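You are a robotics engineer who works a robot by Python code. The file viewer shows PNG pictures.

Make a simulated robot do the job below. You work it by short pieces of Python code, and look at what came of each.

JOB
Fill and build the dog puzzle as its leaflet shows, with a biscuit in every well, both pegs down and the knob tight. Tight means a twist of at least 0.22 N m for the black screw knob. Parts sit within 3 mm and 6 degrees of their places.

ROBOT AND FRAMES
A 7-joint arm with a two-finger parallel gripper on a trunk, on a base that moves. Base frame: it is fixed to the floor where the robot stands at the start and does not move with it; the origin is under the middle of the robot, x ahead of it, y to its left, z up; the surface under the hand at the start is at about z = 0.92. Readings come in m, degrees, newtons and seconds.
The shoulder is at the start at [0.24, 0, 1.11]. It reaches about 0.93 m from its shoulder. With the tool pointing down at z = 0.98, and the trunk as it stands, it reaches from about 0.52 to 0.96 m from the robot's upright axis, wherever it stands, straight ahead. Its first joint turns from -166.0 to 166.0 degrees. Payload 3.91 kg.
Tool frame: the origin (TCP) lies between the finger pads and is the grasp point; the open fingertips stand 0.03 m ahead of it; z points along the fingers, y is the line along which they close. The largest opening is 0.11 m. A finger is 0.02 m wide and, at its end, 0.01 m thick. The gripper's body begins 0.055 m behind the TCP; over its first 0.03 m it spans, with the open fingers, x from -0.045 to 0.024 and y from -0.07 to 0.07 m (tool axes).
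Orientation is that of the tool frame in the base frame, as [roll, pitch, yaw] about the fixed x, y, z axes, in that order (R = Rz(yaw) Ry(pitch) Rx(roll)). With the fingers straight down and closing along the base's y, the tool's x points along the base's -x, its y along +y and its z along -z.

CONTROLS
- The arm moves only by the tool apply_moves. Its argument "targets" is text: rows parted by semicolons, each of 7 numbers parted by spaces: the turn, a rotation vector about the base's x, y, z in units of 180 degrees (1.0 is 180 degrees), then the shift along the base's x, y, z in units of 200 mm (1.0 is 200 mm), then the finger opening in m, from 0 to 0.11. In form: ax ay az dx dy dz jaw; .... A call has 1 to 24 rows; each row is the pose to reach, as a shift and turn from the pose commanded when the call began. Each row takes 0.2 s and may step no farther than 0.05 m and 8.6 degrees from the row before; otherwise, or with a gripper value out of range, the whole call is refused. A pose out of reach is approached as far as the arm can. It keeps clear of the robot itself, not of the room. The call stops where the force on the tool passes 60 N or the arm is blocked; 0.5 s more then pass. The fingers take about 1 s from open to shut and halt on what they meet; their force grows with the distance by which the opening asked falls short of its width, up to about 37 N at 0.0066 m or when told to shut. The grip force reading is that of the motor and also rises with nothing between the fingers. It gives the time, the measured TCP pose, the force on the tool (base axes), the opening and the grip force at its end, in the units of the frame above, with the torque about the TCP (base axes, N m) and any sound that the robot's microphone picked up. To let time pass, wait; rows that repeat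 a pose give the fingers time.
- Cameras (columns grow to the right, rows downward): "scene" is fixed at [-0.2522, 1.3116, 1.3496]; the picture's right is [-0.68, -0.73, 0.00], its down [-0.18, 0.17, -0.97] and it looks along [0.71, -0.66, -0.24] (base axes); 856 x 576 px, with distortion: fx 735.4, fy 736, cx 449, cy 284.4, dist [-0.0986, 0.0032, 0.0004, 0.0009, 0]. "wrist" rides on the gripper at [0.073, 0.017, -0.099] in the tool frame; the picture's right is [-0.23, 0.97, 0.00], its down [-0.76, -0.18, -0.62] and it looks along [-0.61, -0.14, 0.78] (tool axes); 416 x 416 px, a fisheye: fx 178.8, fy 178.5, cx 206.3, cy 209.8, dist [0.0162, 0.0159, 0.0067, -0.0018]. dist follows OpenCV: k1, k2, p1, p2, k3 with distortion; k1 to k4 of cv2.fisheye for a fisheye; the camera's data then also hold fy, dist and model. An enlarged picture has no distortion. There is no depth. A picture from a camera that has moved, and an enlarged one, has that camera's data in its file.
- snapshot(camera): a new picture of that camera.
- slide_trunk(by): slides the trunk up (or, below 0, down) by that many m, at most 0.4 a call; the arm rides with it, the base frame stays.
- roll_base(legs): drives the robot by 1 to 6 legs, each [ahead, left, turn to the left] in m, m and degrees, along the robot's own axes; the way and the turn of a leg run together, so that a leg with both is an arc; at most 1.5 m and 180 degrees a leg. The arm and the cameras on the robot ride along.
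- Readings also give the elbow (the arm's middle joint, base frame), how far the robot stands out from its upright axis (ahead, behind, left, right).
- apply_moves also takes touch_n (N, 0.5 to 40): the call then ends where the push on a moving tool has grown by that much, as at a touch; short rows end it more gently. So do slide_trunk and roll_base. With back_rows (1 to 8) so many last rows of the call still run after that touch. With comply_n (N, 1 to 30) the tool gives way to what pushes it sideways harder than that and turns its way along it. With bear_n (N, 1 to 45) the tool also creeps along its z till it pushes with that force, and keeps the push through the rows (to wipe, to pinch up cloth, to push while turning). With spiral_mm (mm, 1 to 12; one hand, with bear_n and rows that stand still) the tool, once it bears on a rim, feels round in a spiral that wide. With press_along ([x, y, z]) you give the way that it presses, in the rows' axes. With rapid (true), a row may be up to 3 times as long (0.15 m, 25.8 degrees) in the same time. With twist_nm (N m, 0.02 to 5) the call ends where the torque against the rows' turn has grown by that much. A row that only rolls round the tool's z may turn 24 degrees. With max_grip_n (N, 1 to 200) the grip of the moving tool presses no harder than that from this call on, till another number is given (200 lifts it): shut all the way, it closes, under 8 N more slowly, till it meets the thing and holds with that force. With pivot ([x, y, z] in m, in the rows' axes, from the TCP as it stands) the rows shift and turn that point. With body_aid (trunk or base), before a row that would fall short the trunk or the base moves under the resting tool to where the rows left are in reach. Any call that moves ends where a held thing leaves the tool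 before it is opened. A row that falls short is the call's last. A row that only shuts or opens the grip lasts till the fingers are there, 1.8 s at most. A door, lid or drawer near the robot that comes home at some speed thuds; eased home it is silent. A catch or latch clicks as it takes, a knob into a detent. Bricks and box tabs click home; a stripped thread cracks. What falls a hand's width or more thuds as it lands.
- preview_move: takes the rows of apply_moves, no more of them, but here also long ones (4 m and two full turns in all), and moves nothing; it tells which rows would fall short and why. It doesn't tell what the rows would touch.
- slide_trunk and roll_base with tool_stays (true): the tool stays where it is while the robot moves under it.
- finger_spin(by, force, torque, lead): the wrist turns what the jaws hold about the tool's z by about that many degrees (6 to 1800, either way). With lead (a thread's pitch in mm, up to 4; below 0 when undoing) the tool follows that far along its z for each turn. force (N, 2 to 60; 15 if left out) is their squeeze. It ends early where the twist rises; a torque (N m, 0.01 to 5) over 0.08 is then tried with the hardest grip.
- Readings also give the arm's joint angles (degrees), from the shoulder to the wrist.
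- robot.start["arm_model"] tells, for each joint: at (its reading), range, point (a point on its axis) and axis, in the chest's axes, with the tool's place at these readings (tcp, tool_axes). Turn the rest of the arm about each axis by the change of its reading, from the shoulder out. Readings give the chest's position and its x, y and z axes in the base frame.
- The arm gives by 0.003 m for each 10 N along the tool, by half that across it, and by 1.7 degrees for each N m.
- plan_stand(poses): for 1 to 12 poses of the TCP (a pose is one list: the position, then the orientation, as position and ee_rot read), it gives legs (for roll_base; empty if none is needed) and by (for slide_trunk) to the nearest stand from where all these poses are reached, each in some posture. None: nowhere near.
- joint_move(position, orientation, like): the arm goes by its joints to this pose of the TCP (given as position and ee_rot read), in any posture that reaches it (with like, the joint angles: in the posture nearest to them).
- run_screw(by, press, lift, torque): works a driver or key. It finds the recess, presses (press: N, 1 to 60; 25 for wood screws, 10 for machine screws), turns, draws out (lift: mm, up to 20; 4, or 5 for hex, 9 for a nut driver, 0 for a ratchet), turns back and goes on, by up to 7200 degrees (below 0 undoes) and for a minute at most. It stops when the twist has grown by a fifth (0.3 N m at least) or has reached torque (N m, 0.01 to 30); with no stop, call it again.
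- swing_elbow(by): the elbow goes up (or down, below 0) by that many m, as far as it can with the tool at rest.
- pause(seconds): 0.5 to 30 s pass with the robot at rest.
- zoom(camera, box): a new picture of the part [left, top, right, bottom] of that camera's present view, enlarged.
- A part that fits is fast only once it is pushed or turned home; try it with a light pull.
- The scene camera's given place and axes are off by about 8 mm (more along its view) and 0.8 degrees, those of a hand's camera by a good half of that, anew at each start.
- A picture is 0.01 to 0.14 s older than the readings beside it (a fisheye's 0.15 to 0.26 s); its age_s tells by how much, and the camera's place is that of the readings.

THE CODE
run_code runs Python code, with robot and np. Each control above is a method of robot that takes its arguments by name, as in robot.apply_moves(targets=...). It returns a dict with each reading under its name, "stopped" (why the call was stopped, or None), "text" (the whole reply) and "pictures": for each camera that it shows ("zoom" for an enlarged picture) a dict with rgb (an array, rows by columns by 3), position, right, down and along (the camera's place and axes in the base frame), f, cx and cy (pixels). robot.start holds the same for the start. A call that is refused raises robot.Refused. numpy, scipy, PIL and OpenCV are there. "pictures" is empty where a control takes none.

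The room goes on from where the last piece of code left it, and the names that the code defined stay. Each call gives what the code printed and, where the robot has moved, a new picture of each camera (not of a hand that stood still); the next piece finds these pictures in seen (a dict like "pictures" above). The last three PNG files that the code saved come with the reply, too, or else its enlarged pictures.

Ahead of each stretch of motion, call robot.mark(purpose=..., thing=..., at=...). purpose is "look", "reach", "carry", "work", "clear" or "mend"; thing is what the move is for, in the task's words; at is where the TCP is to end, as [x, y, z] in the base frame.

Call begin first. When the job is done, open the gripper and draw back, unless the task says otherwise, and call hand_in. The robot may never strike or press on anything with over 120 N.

Request:
begin()

```text
The code runs in /workdir/runs/start0.
time: 0.0
position: [0.5459, -0.0707, 1.1564]
ee_rot: [-179.9, 0.0, -180.0]
ft_force: [-0.1, 0.6, -0.5]
wrist_torque: [0.0, 0.02, -0.01]
grip_width: 0.11
grasp_force: 0.0
joint angles: [80.4, 107.3, -55.0, 123.5, -54.8, 107.0, -126.0]
elbow: [0.3263, -0.3259, 1.2389]
trunk travel left (down, up): [-0.625, 0.057]
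robot x, y, heading: [0.0009, 0.0019, -0.1]
stands out: [0.597, 0.34, 0.34, 0.4]
chest position: [0.1401, 0.0002, 1.1096]
chest axes: [[1.0, 0.0, 0.0], [0.0, 1.0, 0.0], [0.0, 0.0, 1.0]]
at 0 s; pictures: scene, wrist
```

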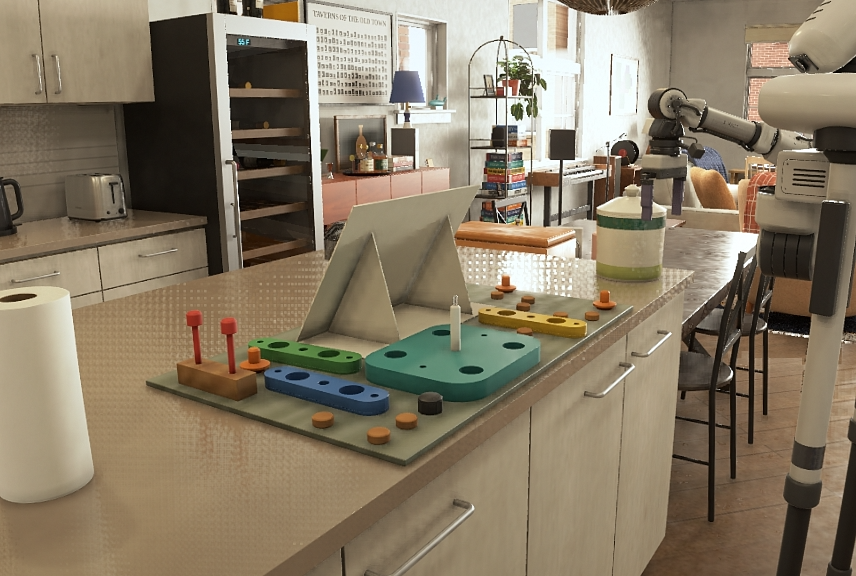

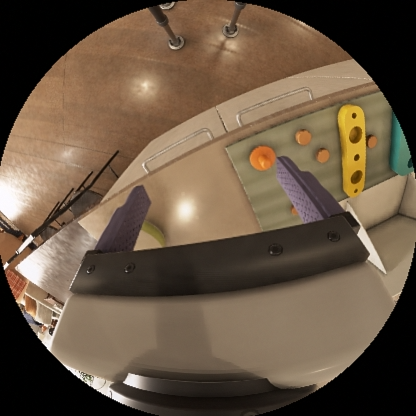

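```python
print(robot.start.keys())
print(robot.start['arm_model'])
for k,v in robot.start['pictures'].items():
    print(k,{a:b for a,b in v.items() if a!='rgb'})
import os
print(os.getcwd(), os.listdir('.'))
from PIL import Image
z=robot.zoom(camera='scene',box=[140,270,420,460]); Image.fromarray(z['pictures']['zoom']['rgb']).save('a.png'); print({a:b for a,b in z['pictures']['zoom'].items() if a!='rgb'}, z['pictures']['zoom']['rgb'].shape)
z=robot.zoom(camera='scene',box=[400,250,660,420]); Image.fromarray(z['pictures']['zoom']['rgb']).save('b.png')
z=robot.zoom(camera='wrist',box=[216,70,416,270]); Image.fromarray(z['pictures']['zoom']['rgb']).save('c.png');print({a:b for a,b in z['pictures']['zoom'].items() if a!='rgb'}, z['pictures']['zoom']['rgb'].shape)
```

```text
dict_keys(['stopped', 'text', 'time', 'position', 'ee_rot', 'ft_force', 'wrist_torque', 'grip_width', 'grasp_force', 'joint angles', 'elbow', 'trunk travel left (down, up)', 'robot x, y, heading', 'stands out', 'chest position', 'chest axes', 'pictures', 'arm_model'])
{'at': [80.45, 107.35, -54.98, 123.51, -54.82, 106.99, -126.01], 'range': [[-164.0, 164.0], [-66.0, 124.0], [-147.0, 147.0], [2.0, 147.0], [-164.0, 164.0], [-115.0, 115.0], [-172.0, 172.0]], 'point': [[0.1, 0.0, 0.1], [0.1, 0.0, 0.0], [0.1171, -0.1017, 0.0322], [0.1845, -0.3281, 0.1267], [0.2691, -0.2607, 0.1798], [0.4068, -0.0713, 0.2513], [0.4067, -0.0713, 0.1813]], 'axis': [[0.0, 0.0, -1.0], [-0.9861, -0.166, 0.0], [0.1584, -0.9413, 0.2981], [-0.6065, 0.1455, 0.7817], [0.5622, 0.7737, 0.2921], [-0.809, 0.5878, 0.0], [-0.0001, -0.0001, -1.0]], 'slides': [False, False, False, False, False, False, False], 'tcp': [0.4067, -0.0714, 0.0463], 'tool_axes': [[-1.0, -0.0001, 0.0001], [-0.0001, 1.0, -0.0001], [-0.0001, -0.0001, -1.0]]}
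scene {'position': array([-0.2522,  1.3116,  1.3496]), 'right': array([-0.6812, -0.7321,  0.    ]), 'down': array([-0.1777,  0.1653, -0.9701]), 'along': array([ 0.7102, -0.6609, -0.2427]), 'f': 735.4, 'cx': 449.0, 'cy': 284.4, 'fy': 736.0, 'dist': array([-0.0986,  0.0032,  0.0004,  0.0009,  0.    ]), 'model': 'radial', 'age_s': 0.019}
wrist {'position': array([ 0.4723, -0.054 ,  1.2548]), 'right': array([0.2272, 0.9739, 0.0012]), 'down': array([ 0.7616, -0.1784,  0.6231]), 'along': array([ 0.607 , -0.1406, -0.7822]), 'f': 178.8, 'cx': 206.3, 'cy': 209.8, 'fy': 178.5, 'dist': array([ 0.0162,  0.0159,  0.0067, -0.0018]), 'model': 'fisheye', 'age_s': 0.196}
/workdir/runs/start0 ['now.json', '.link', '.new', '.mark', '.shown', 'printed.txt', 'pics']
{'position': array([-0.2522,  1.3116,  1.3496]), 'right': array([-0.6812, -0.7321,  0.    ]), 'down': array([-0.1777,  0.1653, -0.9701]), 'along': array([ 0.7102, -0.6609, -0.2427]), 'f': 2173.8, 'cx': 939.1, 'cy': 43.4, 'age_s': 0.019} (575, 856, 3)
{'position': array([ 0.4723, -0.054 ,  1.2548]), 'right': array([0.2272, 0.9739, 0.0012]), 'down': array([ 0.7616, -0.1784,  0.6231]), 'along': array([ 0.607 , -0.1406, -0.7822]), 'f': 97.0, 'cx': 207.8, 'cy': 207.8, 'age_s': 0.196} (416, 416, 3)
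at 0 s; pictures: a.png, b.png, c.png
```

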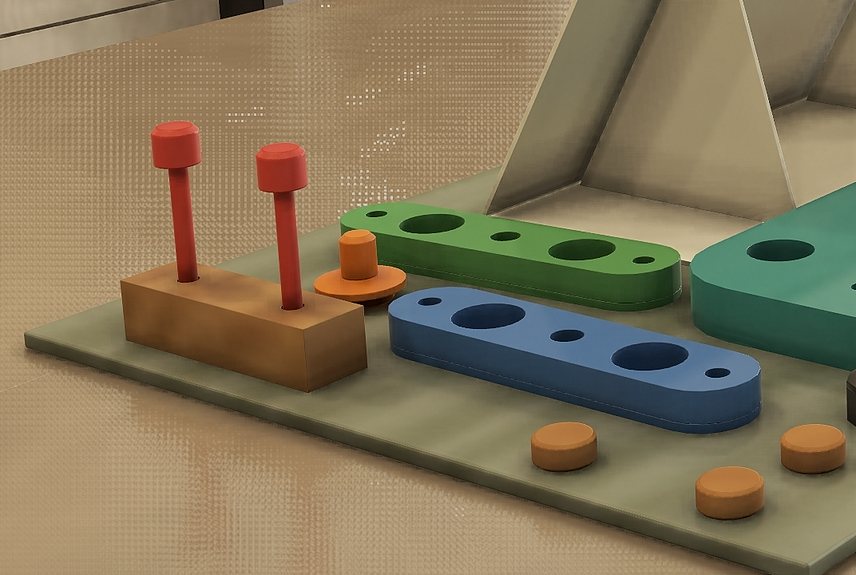

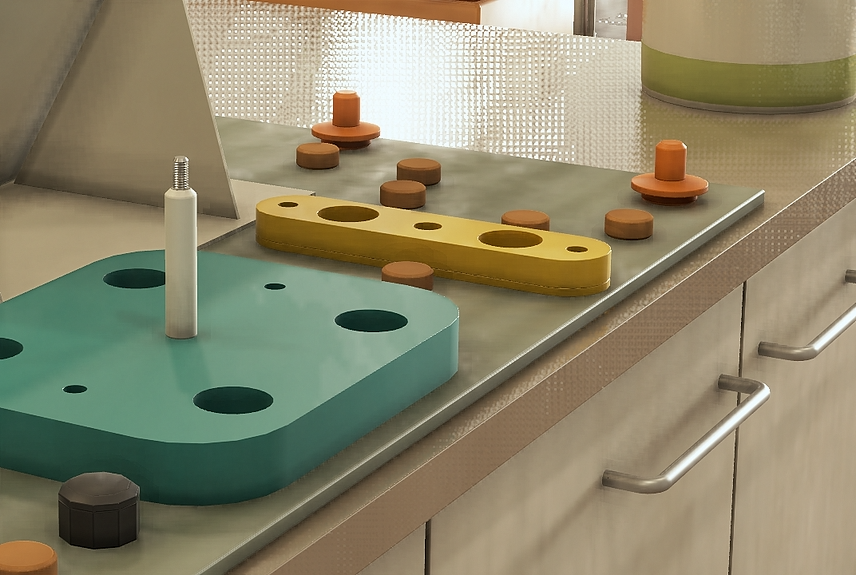

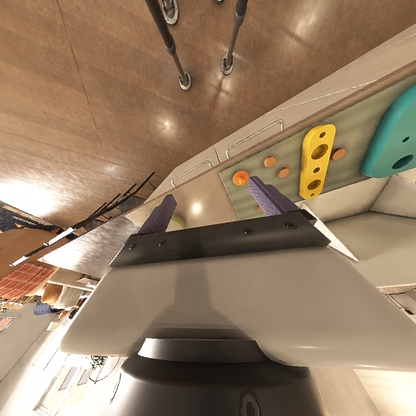

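```python
import cv2, numpy as np
from scipy.spatial.transform import Rotation as Rot
from PIL import Image
np.set_printoptions(precision=4,suppress=True,linewidth=160)
def camR(c): return np.array([c['right'],c['down'],c['along']]).T
def ray(c,uv):
    uv=np.array(uv,float).reshape(-1,1,2)
    K=np.array([[c['f'],0,c['cx']],[0,c.get('fy',c['f']),c['cy']],[0,0,1]])
    m=c.get('model')
    if m=='fisheye':
        d=c['dist']
        x=(uv[:,0,0]-K[0,2])/K[0,0]; y=(uv[:,0,1]-K[1,2])/K[1,1]
        rd=np.hypot(x,y); th=rd.copy()
        for _ in range(20):
            f=th*(1+d[0]*th**2+d[1]*th**4+d[2]*th**6+d[3]*th**8)-rd
            df=1+3*d[0]*th**2+5*d[1]*th**4+7*d[2]*th**6+9*d[3]*th**8
            th=th-f/df
        s=np.sin(th)/np.maximum(rd,1e-9)
        v=np.stack([x*s,y*s,np.cos(th)],1)
    else:
        d=np.array(c['dist']) if m=='radial' else np.zeros(5)
        p=cv2.undistortPoints(uv,K,d).reshape(-1,2)
        v=np.c_[p,np.ones(len(p))]
    v=v@camR(c).T
    return v/np.linalg.norm(v,axis=1,keepdims=True)
def onz(c,uv,z):
    r=ray(c,uv); t=(z-c['position'][2])/r[:,2]
    return c['position']+r*t[:,None]
def proj(c,P):
    P=np.array(P,float).reshape(-1,3)
    q=(P-c['position'])@camR(c)
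    m=c.get('model')
    if m=='fisheye':
        d=c['dist']; r=np.hypot(q[:,0],q[:,1]); th=np.arctan2(r,q[:,2])
        rd=th*(1+d[0]*th**2+d[1]*th**4+d[2]*th**6+d[3]*th**8)
        x=q[:,0]/np.maximum(r,1e-12)*rd; y=q[:,1]/np.maximum(r,1e-12)*rd
    else:
        x=q[:,0]/q[:,2]; y=q[:,1]/q[:,2]
        if m=='radial':
            k1,k2,p1,p2,k3=c['dist']; r2=x*x+y*y; f=1+k1*r2+k2*r2**2+k3*r2**3
            x,y=x*f+2*p1*x*y+p2*(r2+2*x*x), y*f+p1*(r2+2*y*y)+2*p2*x*y
    return np.stack([c['f']*x+c['cx'],c.get('fy',c['f'])*y+c['cy']],1)
S0=robot.start['pictures']['scene']; W0=robot.start['pictures']['wrist']
for n,uv,z in [('mat near corner',(405,461),.925),('mat left',(147,382),.925),('mat right',(633,307),.925),('counter edge',(260,575),.92),('counter edge2',(693,271),.92),
  ('post base',(456,350),.95),('stand bl',(298,339),.925),('brace1',(398,341),.925),('brace2',(473,314),.925),
  ('blue',(326,381),.945),('green',(304,351),.945),('yellow',(531,317),.945),('knob',(430,413),.925),('towel',(45,490),.92),('jar',(630,277),.92),('block',(215,385),.925),
  ('b1',(322,423),.93),('b2',(378,438),.93),('b3',(406,424),.93)]:
    print(n,onz(S0,uv,z)[0])
for n,uv,z in [('matcorner',(226,147),.925),('lid',(263,158),.94),('yellow',(356,158),.945),('bis',(304,137),.935),('bis',(323,155),.935),('bis',(371,141),.935)]:
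    print(n,onz(W0,uv,z)[0])
z=robot.zoom(camera='scene',box=[280,170,500,350]); Image.fromarray(z['pictures']['zoom']['rgb']).save('a.png')
Image.fromarray(W0['rgb']).resize((1248,1248),Image.BICUBIC).save('b.png')
```

```text
mat near corner [0.3785 0.7979 0.925 ]
mat left [0.8514 0.9348 0.925 ]
mat right [0.5784 0.0034 0.925 ]
counter edge [0.3014 1.0399 0.92  ]
counter edge2 [ 0.6749 -0.4262  0.92  ]
post base [0.5827 0.5189 0.95  ]
stand bl [0.8767 0.6411 0.925 ]
brace1 [0.7429 0.5125 0.925 ]
brace2 [0.7739 0.2895 0.925 ]
blue [0.6226 0.7482 0.945 ]
green [0.7615 0.6993 0.945 ]
yellow [0.6347 0.2704 0.945 ]
knob [0.4646 0.681  0.925 ]
towel [0.606  1.1536 0.92  ]
jar [ 0.7503 -0.2449  0.92  ]
block [0.7675 0.8587 0.925 ]
b1 [0.5298 0.8176 0.93  ]
b2 [0.4428 0.7896 0.93  ]
b3 [0.4511 0.7359 0.93  ]
matcorner [ 0.5875 -0.0419  0.925 ]
lid [0.6174 0.0244 0.94  ]
yellow [0.6441 0.2525 0.945 ]
bis [0.5874 0.1144 0.935 ]
bis [0.6321 0.163  0.935 ]
bis [0.6096 0.303  0.935 ]
at 0 s; pictures: a.png, b.png
```

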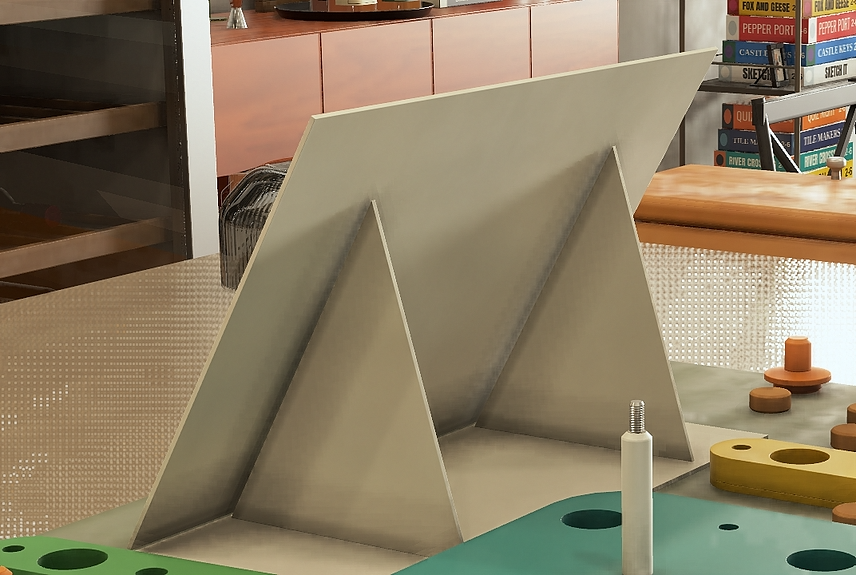

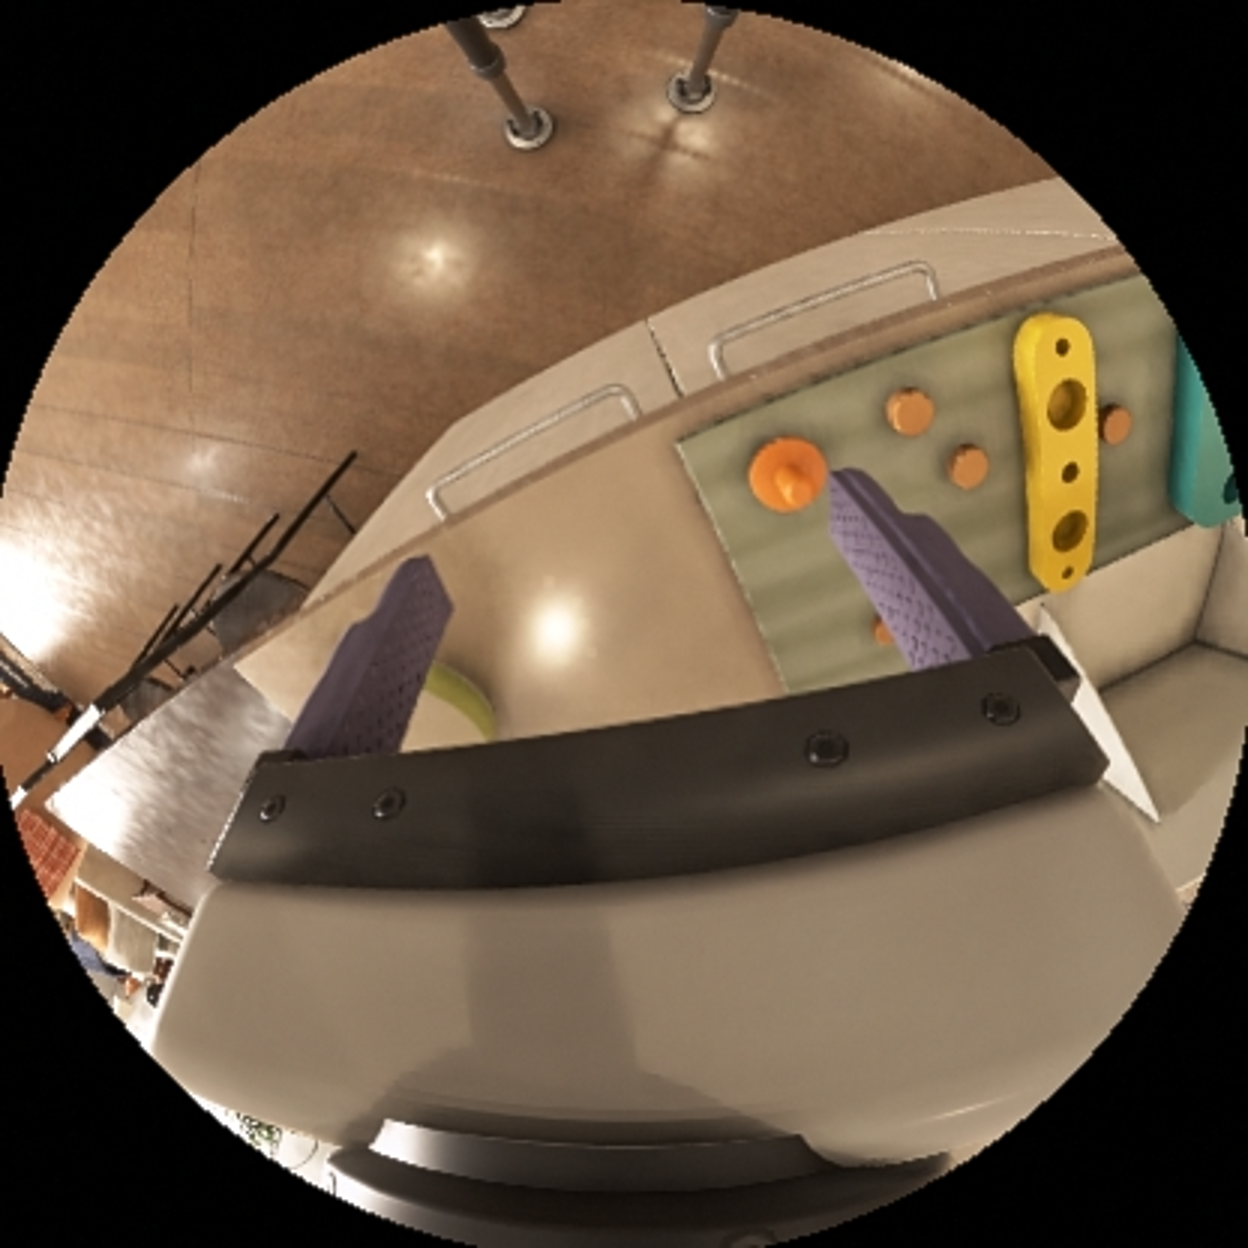

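```python
AM=robot.start['arm_model']
def fk(q):
    T=np.eye(4)
    pts=[]
    for i in range(7):
        a=np.array(AM['axis'][i]);a=a/np.linalg.norm(a);p=np.array(AM['point'][i])
        pts.append((T@np.r_[p,1])[:3])
        R=Rot.from_rotvec(a*np.radians(q[i]-AM['at'][i])).as_matrix()
        Ti=np.eye(4);Ti[:3,:3]=R;Ti[:3,3]=p-R@p
        T=T@Ti
    M=np.eye(4);M[:3,:3]=np.array(AM['tool_axes']).T;M[:3,3]=AM['tcp']
    return T@M,np.array(pts)
ang=np.radians(14.3)
U=np.array([np.cos(ang),np.sin(ang),0]);V=np.array([-np.sin(ang),np.cos(ang),0]);Z=np.array([0,0,1.])
def uv(p): p=np.array(p); return np.stack([p@U,p@V,p@Z],-1)
def xy(u,v,z): return u*U+v*V+z*Z
zc=z['pictures']['zoom']
bl=onz(zc,(132,547),.928)[0]; b1=onz(zc,(463,541),.928)[0]; b1i=onz(zc,(233,515),.928)[0]; b2=onz(zc,(692,460),.928)[0]; b2i=onz(zc,(477,424),.928)[0]
print(uv([bl,b1,b1i,b2,b2i]))
n=(b2i-bl);n/=np.linalg.norm(n)
r=ray(zc,(313,117))[0]; t=((bl-zc['position'])@n)/(r@n); tl=zc['position']+r*t; print('top left',tl,uv(tl))
tr=onz(zc,(716,50),tl[2])[0];print('tr',tr,uv(tr))
za=robot.zoom(camera='scene',box=[400,250,660,420])['pictures']['zoom']
for n_,p,zz in [('lidR near',(670,186),.936),('lidR far',(346,131),.936),('b',(318,150),.936),('b',(419,165),.936),('b',(403,186),.936),('b',(525,216),.936),('b',(629,217),.936),('b',(407,268),.936),('yel c',(428,226),.946),('yel e',(288,204),.946),('yel e',(577,249),.946),('well',(233,399),.955),('well',(371,320),.955),('well',(136,278),.955),('hole',(275,286),.955),('hole',(75,389),.955),('post',(182,334),.955)]:
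    P=onz(za,p,zz)[0];print(n_,P,uv(P))
```

```text
[[0.9935 0.4222 0.928 ]
 [0.8418 0.3117 0.928 ]
 [0.9855 0.3461 0.928 ]
 [0.8162 0.0997 0.928 ]
 [0.9831 0.1043 0.928 ]]
top left [0.7142 0.6227 1.185 ] [0.8458 0.427  1.185 ]
tr [0.7894 0.2568 1.185 ] [0.8284 0.0538 1.185 ]
lidR near [0.6093 0.0639 0.936 ] [ 0.6062 -0.0885  0.936 ]
lidR far [0.8479 0.1109 0.936 ] [ 0.849 -0.102  0.936]
b [0.8253 0.1631 0.936 ] [ 0.8401 -0.0458  0.936 ]
b [0.753  0.1426 0.936 ] [ 0.7649 -0.0478  0.936 ]
b [0.7258 0.1892 0.936 ] [0.7501 0.004  0.936 ]
b [0.6294 0.1859 0.936 ] [0.6558 0.0247 0.936 ]
b [0.5847 0.141  0.936 ] [ 0.6014 -0.0078  0.936 ]
b [0.6087 0.3184 0.936 ] [0.6685 0.1582 0.936 ]
yel c [0.6338 0.2715 0.946 ] [0.6813 0.1066 0.946 ]
yel e [0.7228 0.2982 0.946 ] [0.7741 0.1105 0.946 ]
yel e [0.5456 0.2443 0.946 ] [0.589  0.1019 0.946 ]
well [0.4907 0.5744 0.955 ] [0.6174 0.4354 0.955 ]
well [0.5235 0.4435 0.955 ] [0.6168 0.3004 0.955 ]
well [0.6565 0.484  0.955 ] [0.7557 0.3068 0.955 ]
hole [0.5959 0.4392 0.955 ] [0.6859 0.2785 0.955 ]
hole [0.5505 0.6193 0.955 ] [0.6864 0.4641 0.955 ]
post [0.5733 0.5287 0.955 ] [0.6861 0.3708 0.955 ]
at 0 s; pictures: 006_zoom.png
```

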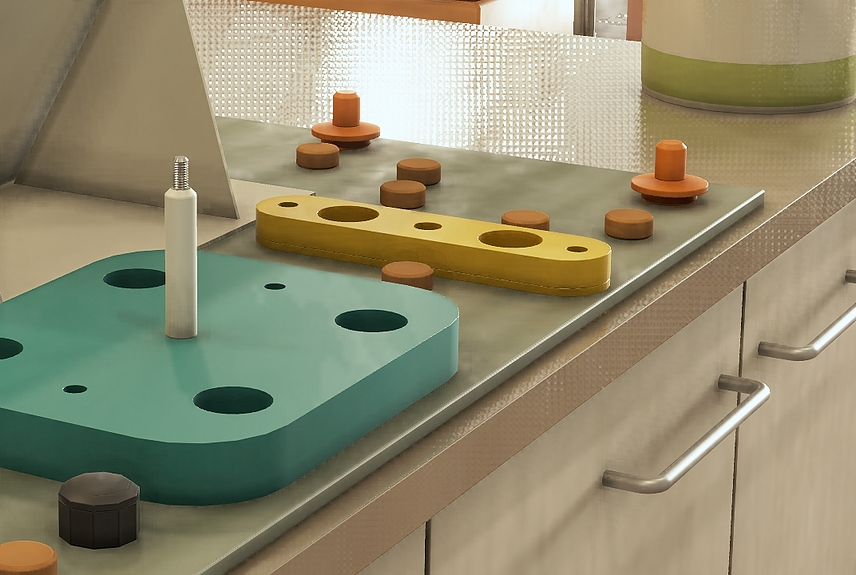

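```python
zb=robot.zoom(camera='scene',box=[140,270,420,460])['pictures']['zoom']
for n_,p,zz in [('blockcorner',(306,391),.925),('peg1',(187,279),.96),('peg2',(292,306),.96),('lid',(359,278),.936),('b',(564,436),.936),('b',(729,481),.936),('b',(813,437),.936),('blue c',(567,335),.946),('blue e',(429,301),.946),('blue e',(717,373),.946),('green c',(505,236),.946),('green e',(376,213),.946),('green e',(643,260),.946),('well',(780,250),.955)]:
    P=onz(zb,p,zz)[0];print(n_,P,uv(P))
def Rdown(yaw): # yaw: direction (deg) that tool -x points to; 0 = start pose
    return Rot.from_euler('xyz',[180,0,180+yaw],degrees=True).as_matrix()
def eul(R): return Rot.from_matrix(R).as_euler('xyz',degrees=True)
def pose(u,v,z,yaw=14.3): return list(xy(u,v,z))+list(eul(Rdown(yaw)))
ps=[pose(.606,-.0885,.95),pose(.849,-.102,.95),pose(.617,.3,.96),pose(.617,.435,.96),pose(.686,.37,1.1),pose(.97,.66,1.1),pose(.62,.68,.95)]
print(robot.plan_stand(poses=ps)['text'])
print(robot.plan_stand(poses=ps[:5])['text'])
print(robot.plan_stand(poses=ps[2:])['text'])
```

```text
blockcorner [0.6872 0.862  0.925 ] [0.8788 0.6655 0.925 ]
peg1 [0.7857 0.8751 0.96  ] [0.9775 0.654  0.96  ]
peg2 [0.7129 0.8537 0.96  ] [0.9017 0.6511 0.96  ]
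lid [0.7869 0.7786 0.936 ] [0.9549 0.5601 0.936 ]
b [0.5353 0.8121 0.936 ] [0.7193 0.6547 0.936 ]
b [0.4468 0.7857 0.936 ] [0.6271 0.651  0.936 ]
b [0.4572 0.7298 0.936 ] [0.6233 0.5942 0.936 ]
blue c [0.617  0.7558 0.946 ] [0.7846 0.58   0.946 ]
blue e [0.7058 0.7818 0.946 ] [0.8771 0.5832 0.946 ]
blue e [0.5273 0.7307 0.946 ] [0.6915 0.5778 0.946 ]
green c [0.7677 0.6975 0.946 ] [0.9162 0.4863 0.946 ]
green e [0.8542 0.7306 0.946 ] [1.0082 0.4969 0.946 ]
green e [0.6817 0.6638 0.946 ] [0.8246 0.4748 0.946 ]
well [0.6234 0.6145 0.955 ] [0.7559 0.4415 0.955 ]
legs: None
by: None
legs: [[0.075, 0.075, 0.0]]
by: 0.0
legs: [[0.0, 0.675, 0.0]]
by: -0.1
at 0 s; pictures: scene, wrist, 007_zoom.png
```

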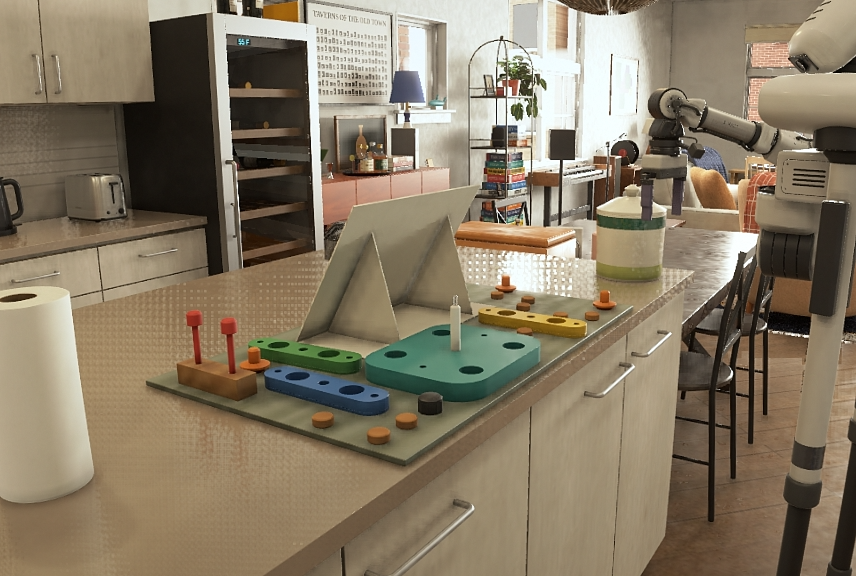

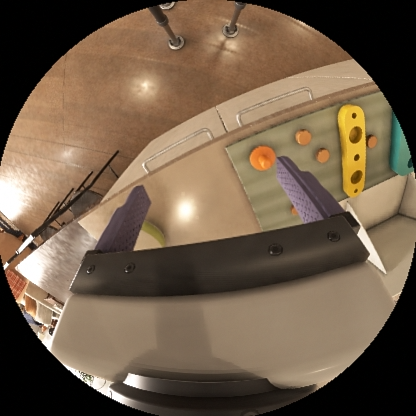

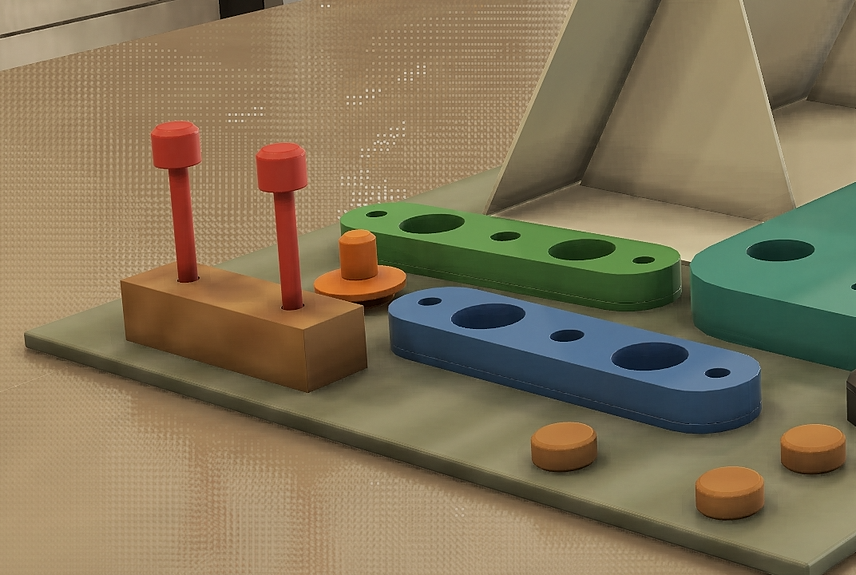

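```python
def Rz(d): return Rot.from_euler('z',d,degrees=True).as_matrix()
cur={'p':np.array(robot.start['position']),'R':Rot.from_euler('xyz',robot.start['ee_rot'],degrees=True).as_matrix(),'jaw':0.11}
def row(p,R,jaw,p0=None,R0=None):
    p0=cur['p'] if p0 is None else p0; R0=cur['R'] if R0 is None else R0
    rv=Rot.from_matrix(R@R0.T).as_rotvec()/np.pi
    d=(np.array(p)-p0)/0.2
    return ' '.join('%.6f'%x for x in list(rv)+list(d))+' %.4f'%jaw
def prev_from(base,poses):
    b=xy(base[0],base[1],0); h=base[2]
    rows=[row(Rz(-h)@(p-b),Rz(-h)@R,0.05) for p,R in poses]
    return robot.preview_move(targets='; '.join(rows))
T={'lidRn':(.606,-.0885,.95),'lidRf':(.849,-.102,.95),'wellNR':(.617,.3,.96),'wellNL':(.617,.435,.96),'post':(.686,.37,1.1),'peg':(.978,.654,1.12),'peglo':(.978,.654,1.03),'bL':(.627,.651,.95),'bR':(.668,.158,.95)}
for base in [(0.12,0.35,14.3),(0.16,0.33,14.3)]:
    print(base)
    for k,t in T.items():
        r=prev_from(base,[(xy(*t),Rdown(14.3))])
        print('  ',k,r['text'].replace('\n',' | ')[:300])
```

```text
(0.12, 0.35, 14.3)
   lidRn would fall short: row 1 (row 1: joint 6, 7 at its end (1 is at the shoulder); short by 0.108 m and 0.0 degrees; another posture of the arm reaches the last pose; with body_aid the robot looks for a place from which the rows are in reach)
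   lidRf would fall short: row 1 (row 1: joint 7 at its end (1 is at the shoulder); short by 0.139 m and 0.0 degrees; another posture of the arm reaches the last pose; with body_aid the robot looks for a place from which the rows are in reach)
   wellNR would fall short: row 1 (row 1: joint 4 at its end (1 is at the shoulder); short by 0.011 m and 0.0 degrees; the last pose is in reach with the trunk moved by -0.05 m; with body_aid the robot looks for a place from which the rows are in reach)
   wellNL every row is in reach
   post every row is in reach
   peg every row is in reach
   peglo every row is in reach
   bL every row is in reach
   bR every row is in reach
(0.16, 0.33, 14.3)
   lidRn would fall short: row 1 (row 1: joint 6, 7 at its end (1 is at the shoulder); short by 0.1 m and 0.0 degrees; another posture of the arm reaches the last pose; with body_aid the robot looks for a place from which the rows are in reach)
   lidRf would fall short: row 1 (row 1: joint 7 at its end (1 is at the shoulder); short by 0.105 m and 0.0 degrees; another posture of the arm reaches the last pose; with body_aid the robot looks for a place from which the rows are in reach)
   wellNR would fall short: row 1 (row 1: joint 4 at its end (1 is at the shoulder); short by 0.065 m and 0.0 degrees; the last pose is in reach with the trunk moved by -0.15 m; with body_aid the robot looks for a place from which the rows are in reach)
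   wellNL would fall short: row 1 (row 1: joint 4 at its end (1 is at the shoulder); short by 0.081 m and 0.0 degrees; the last pose is in reach with the trunk moved by -0.1 m; with body_aid the robot looks for a place from which the rows are in reach)
   post every row is in reach
   peg every row is in reach
   peglo every row is in reach
   bL every row is in reach
   bR every row is in reach
at 0 s; pictures: scene, wrist
```

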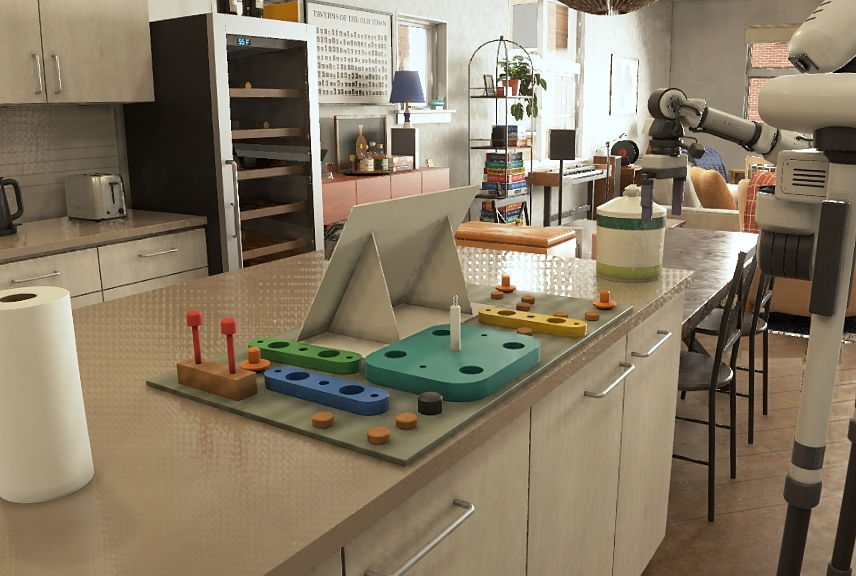

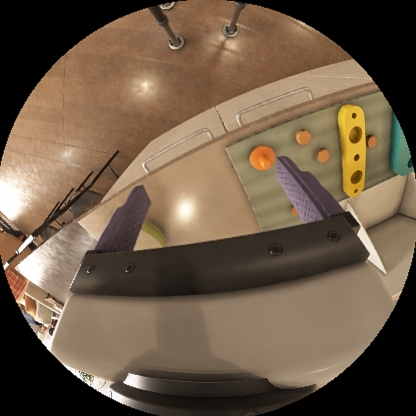

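```python
from scipy.optimize import least_squares
# hand-eye (given)
R0=Rot.from_euler('xyz',robot.start['ee_rot'],degrees=True).as_matrix(); P0=np.array(robot.start['position'])
Rc_t=R0.T@camR(W0); pc_t=R0.T@(W0['position']-P0); print(Rc_t,pc_t)
def wcam(p,R,Rc=None,pc=None):
    Rc=Rc_t if Rc is None else Rc; pc=pc_t if pc is None else pc
    c=dict(W0); M=R@Rc; c.update(position=p+R@pc,right=M[:,0],down=M[:,1],along=M[:,2]); return c
mask=np.zeros((416,416),np.uint8); cv2.circle(mask,(207,208),203,1,-1)
for poly in [[(0,330),(70,290),(85,250),(345,210),(362,228),(372,262),(416,320),(416,416),(0,416)],[(92,252),(125,198),(138,183),(153,200),(135,250)],[(274,155),(288,155),(314,172),(342,215),(302,225),(275,180)]]:
    cv2.fillPoly(mask,[np.array(poly,np.int32)],0)
dt=cv2.distanceTransform(mask,cv2.DIST_L2,3)
LB=[np.array([0.992,0.422,.93]),np.array([0.975,0.05,.93]),np.array([.828,.054,1.185]),np.array([.846,.427,1.185])]
LP=np.array([xy(*((1-a)*((1-b)*LB[0]+b*LB[1])+a*((1-b)*LB[3]+b*LB[2]))) for a in np.linspace(0,1,7) for b in np.linspace(0,1,7)])
Ln=np.cross(LP[6]-LP[0],LP[42]-LP[0]);Ln/=np.linalg.norm(Ln); Ln*=np.sign(Ln[2]);print(uv(Ln))
sh=xy(0.34,0.36,1.11)
rng=np.random.default_rng(0);res={}
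for yaw in [0,-30,-60,-90,-120,-150,-180]:
    best=[]
    for it in range(6000):
        w=xy(rng.uniform(.85,1.06),rng.uniform(.1,.5),rng.uniform(1.35,1.58))
        if np.linalg.norm(w-sh)>0.705: continue
        tv=rng.uniform(-30,30);tu=rng.uniform(-30,30)
        R=Rot.from_rotvec(np.radians(tv)*V+np.radians(tu)*U).as_matrix()@Rdown(14.3+yaw)
        p=w+R[:,2]*.205
        if p[2]<1.24: continue
        c=wcam(p,R); q=proj(c,LP)
        if (q<0).any() or (q>415).any(): continue
        m=dt[q[:,1].astype(int),q[:,0].astype(int)].min()
        if m<3: continue
        d=c['position']-LP; dn=np.linalg.norm(d,axis=1); s=((d@Ln)/dn**2)
        best.append((s.min(),s.mean(),tv,tu,*uv(p),m))
    best.sort(reverse=True); print(yaw,len(best),np.array(best[:2]))
```

```text
[[-0.2272 -0.7616 -0.607 ]
 [ 0.9739 -0.1795 -0.1392]
 [-0.0029 -0.6228  0.7824]] [ 0.0736  0.0165 -0.0984]
[ 0.8668 -0.0396  0.4971]
0 96 [[  0.4238   1.1095   0.3158  10.6966   0.9251   0.2437   1.2665   4.775 ]
 [  0.3381   0.8661  -8.2037 -17.3835   0.9328   0.3161   1.338    6.8465]]
-30 74 [[  0.3584   1.1015 -16.167    3.9354   0.9703   0.3916   1.2695   5.0629]
 [  0.3569   0.9081 -14.5985  25.0025   0.9201   0.286    1.3069   4.1079]]
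-60 9 [[  0.3222   0.9034   9.7919 -17.9811   0.8742   0.3316   1.3118  13.7843]
 [  0.3177   0.8171   2.1844 -11.121    0.8766   0.3398   1.3348   8.0543]]
-90 5 [[  0.4385   1.1057  -4.7771 -20.6743   0.9042   0.3383   1.3447  14.325 ]
 [  0.4072   1.0874 -13.5223 -24.3031   0.917    0.3603   1.3247   3.6936]]
-120 9 [[  0.5629   1.3032  -5.7756 -22.53     0.9079   0.317    1.3573  17.19  ]
 [  0.5598   1.2896 -10.638  -22.3566   0.9002   0.2855   1.3588  11.4951]]
-150 18 [[ 0.7438  1.5916 -5.2741 -7.5901  0.8898  0.1579  1.3189  9.0093]
 [ 0.7425  1.7119 -4.4052 -4.8625  0.8807  0.163   1.2866  4.775 ]]
-180 51 [[  0.8002   1.8977  13.5053 -11.6877   0.8459   0.2333   1.2731   4.1079]
 [  0.7895   1.6669   1.0996  14.5672   0.8764   0.2854   1.3142   3.6936]]
at 0 s; pictures: none, as the robot has not moved
```

```python
import pickle
SH=[]  # stored shots
def Rof(r): return Rot.from_euler('xyz',r['ee_rot'],degrees=True).as_matrix()
def brief(r):
    print('t',r['time'],'stop',r['stopped'],'pos',np.array(r['position']),'uv',uv(r['position']),'rot',r['ee_rot'],'F',r['ft_force'],'T',r['wrist_torque'],'w',r['grip_width'],'g',r['grasp_force'],'q',r['joint angles'],'elb',uv(r['elbow']))
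robot.mark(purpose='look',thing='leaflet',at=[0.541,0.36,1.156])
r=robot.roll_base(legs=[[-0.004,0.431,0]])
print(r['text']); print(r.keys(), r['pictures'].keys())
```

```text
time: 3.7
position: [0.5423, 0.3505, 1.1561]
ee_rot: [-180.0, 0.0, 179.8]
ft_force: [0.2, 0.9, -0.5]
wrist_torque: [-0.03, 0.05, 0.01]
grip_width: 0.11
grasp_force: 0.1
joint angles: [80.4, 107.4, -55.0, 123.5, -54.8, 107.0, -126.0]
elbow: [0.3207, 0.0964, 1.2393]
trunk travel left (down, up): [-0.625, 0.057]
robot x, y, heading: [0.0009, 0.4217, -0.3]
stands out: [0.597, 0.34, 0.34, 0.399]
chest position: [0.1358, 0.4215, 1.1099]
chest axes: [[1.0, -0.0031, 0.0002], [0.0031, 1.0, -0.0008], [-0.0002, 0.0008, 1.0]]
dict_keys(['stopped', 'text', 'time', 'position', 'ee_rot', 'ft_force', 'wrist_torque', 'grip_width', 'grasp_force', 'joint angles', 'elbow', 'trunk travel left (down, up)', 'robot x, y, heading', 'stands out', 'chest position', 'chest axes', 'pictures']) dict_keys([])
at 4 s; pictures: scene, wrist
```

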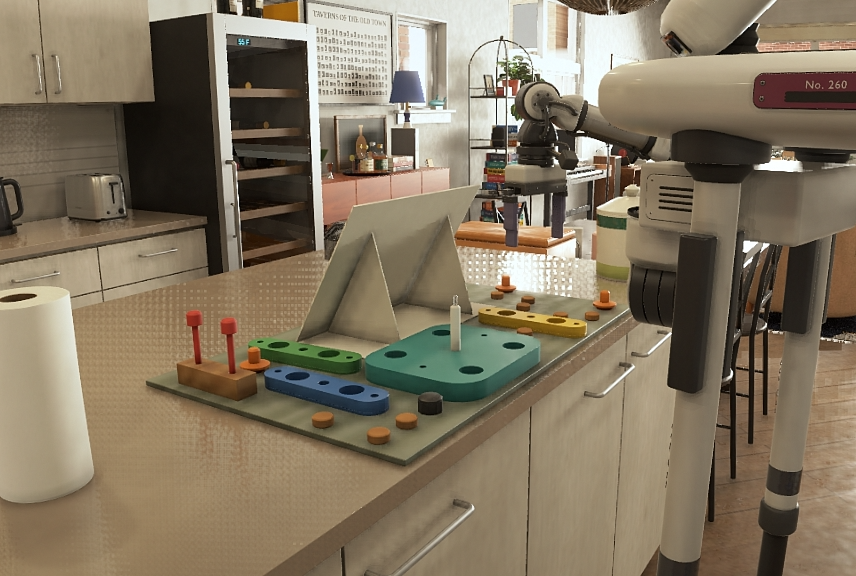

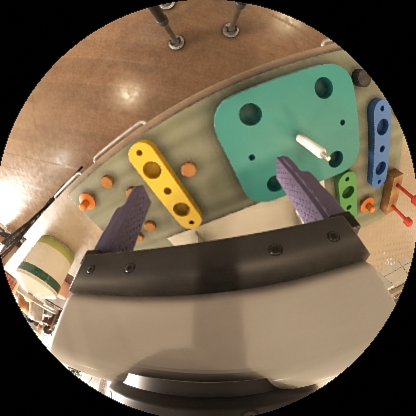

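```python
import time
last=r
t0=time.time()
s=robot.snapshot(camera='wrist'); print(s.keys(), time.time()-t0); print(s['text'])
print({a:b for a,b in s['pictures']['wrist'].items() if a!='rgb'})
t0=time.time()
z=robot.zoom(camera='wrist',box=[215,85,285,155]); print(time.time()-t0); Image.fromarray(z['pictures']['zoom']['rgb']).save('a.png');print({a:b for a,b in z['pictures']['zoom'].items() if a!='rgb'})
z=robot.zoom(camera='wrist',box=[290,55,360,125]); Image.fromarray(z['pictures']['zoom']['rgb']).save('b.png');print({a:b for a,b in z['pictures']['zoom'].items() if a!='rgb'})
z=robot.zoom(camera='wrist',box=[345,140,415,210]); Image.fromarray(z['pictures']['zoom']['rgb']).save('c.png');print({a:b for a,b in z['pictures']['zoom'].items() if a!='rgb'})
```

```text
dict_keys(['stopped', 'text', 'taken', 'pictures']) 0.6886117458343506
taken
{'position': array([0.4694, 0.3678, 1.2556]), 'right': array([ 0.2306,  0.9731, -0.0003]), 'down': array([ 0.7607, -0.1802,  0.6235]), 'along': array([ 0.6067, -0.144 , -0.7818]), 'f': 178.8, 'cx': 206.3, 'cy': 209.8, 'fy': 178.5, 'dist': array([ 0.0162,  0.0159,  0.0067, -0.0018]), 'model': 'fisheye', 'age_s': 0.198}
0.5543031692504883
{'position': array([0.4694, 0.3678, 1.2556]), 'right': array([ 0.2306,  0.9731, -0.0003]), 'down': array([ 0.7607, -0.1802,  0.6235]), 'along': array([ 0.6067, -0.144 , -0.7818]), 'f': 726.1, 'cx': -13.8, 'cy': 646.0, 'age_s': 0.198}
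{'position': array([0.4694, 0.3678, 1.2556]), 'right': array([ 0.2306,  0.9731, -0.0003]), 'down': array([ 0.7607, -0.1802,  0.6235]), 'along': array([ 0.6067, -0.144 , -0.7818]), 'f': 260.1, 'cx': -141.9, 'cy': 557.5, 'age_s': 0.198}
{'position': array([0.4694, 0.3678, 1.2556]), 'right': array([ 0.2306,  0.9731, -0.0003]), 'down': array([ 0.7607, -0.1802,  0.6235]), 'along': array([ 0.6067, -0.144 , -0.7818]), 'f': 193.8, 'cx': 0.2, 'cy': 415.4, 'age_s': 0.198}
at 4 s; pictures: a.png, b.png, c.png
```

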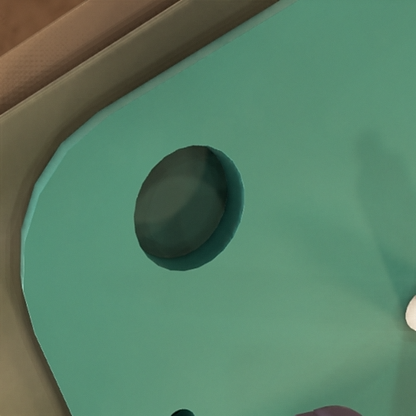

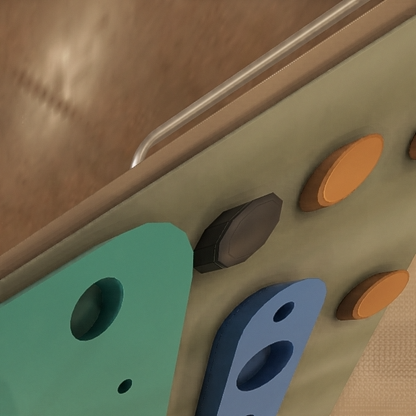

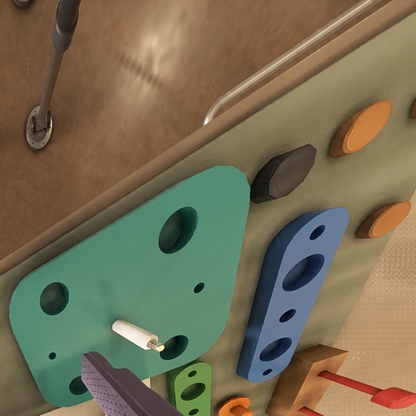

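```python
SH={}
def tile(box,camera='wrist'):
    return robot.zoom(camera=camera,box=[int(b) for b in box])['pictures']['zoom']
def shot(name,pts=None,size=64,grid=None):
    w=robot.snapshot(camera='wrist')['pictures']['wrist']
    tl=[]
    if grid is not None:
        x0,y0,x1,y1=grid; st=size-8
        for y in range(y0,y1-8,st):
            for x in range(x0,x1-8,st):
                cxx,cyy=x+size/2,y+size/2
                if np.hypot(cxx-206,cyy-210)>205: continue
                xx=min(x,416-size)
                tl.append(tile([xx,y,xx+size,y+size]))
    if pts is not None:
        for q in proj(w,pts):
            x=np.clip(q[0]-size/2,0,416-size);y=np.clip(q[1]-size/2,0,416-size)
            tl.append(tile([x,y,x+size,y+size]))
    if name in SH: SH[name]['tiles']+=tl
    else: SH[name]={'w':w,'tiles':tl,'read':{k:v for k,v in last.items() if k!='pictures'}}
    return SH[name]
def sample(sh,P,shape,fix=None):
    fix=fix or (lambda c:c)
    out=np.zeros(shape+(3,),np.uint8); bestf=np.zeros(shape)
    for c in [sh['w']]+sh['tiles']:
        c2=fix(c)
        q=proj(c2,P).reshape(shape+(2,)).astype(np.float32)
        dz=((P-c2['position'])@c2['along']).reshape(shape)
        H,W=c['rgb'].shape[:2]
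        ok=(q[...,0]>1)&(q[...,0]<W-2)&(q[...,1]>1)&(q[...,1]<H-2)
        if c.get('model')!='fisheye': ok&=dz>0
        f=c['f'] if c.get('model')!='fisheye' else 1
        ok&=f>bestf
        if not ok.any(): continue
        im=cv2.remap(c['rgb'],q[...,0],q[...,1],cv2.INTER_CUBIC)
        out[ok]=im[ok];bestf[ok]=f
    return out
def ortho(sh,z,u0,u1,v0,v1,res=0.001,fix=None,grid=0.05):
    us=np.arange(u1,u0,-res);vs=np.arange(v1,v0,-res)
    uu,vv=np.meshgrid(us,vs,indexing='ij')
    P=uu.reshape(-1,1)*U+vv.reshape(-1,1)*V+z*Z
    im=sample(sh,P,uu.shape,fix).copy()
    if grid:
        for g in np.arange(np.ceil(u0/grid)*grid,u1,grid):
            y=int(round((u1-g)/res)); cv2.line(im,(0,y),(8,y),(255,255,255),1); cv2.putText(im,'%.3f'%g,(10,y+4),0,0.38,(255,255,255),1)
        for g in np.arange(np.ceil(v0/grid)*grid,v1,grid):
            x=int(round((v1-g)/res)); cv2.line(im,(x,0),(x,8),(255,255,255),1); cv2.putText(im,'%.3f'%g,(x-16,20),0,0.38,(255,255,255),1)
    return im
def save(im,n='a.png'): Image.fromarray(im).save(n)
t0=time.time()
shot('A',grid=(50,40,416,250))
print(time.time()-t0,len(SH['A']['tiles']))
save(ortho(SH['A'],0.94,0.52,1.08,-0.18,0.76,0.0007))
```

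```text
12.310533285140991 23
at 4 s; pictures: a.png
```

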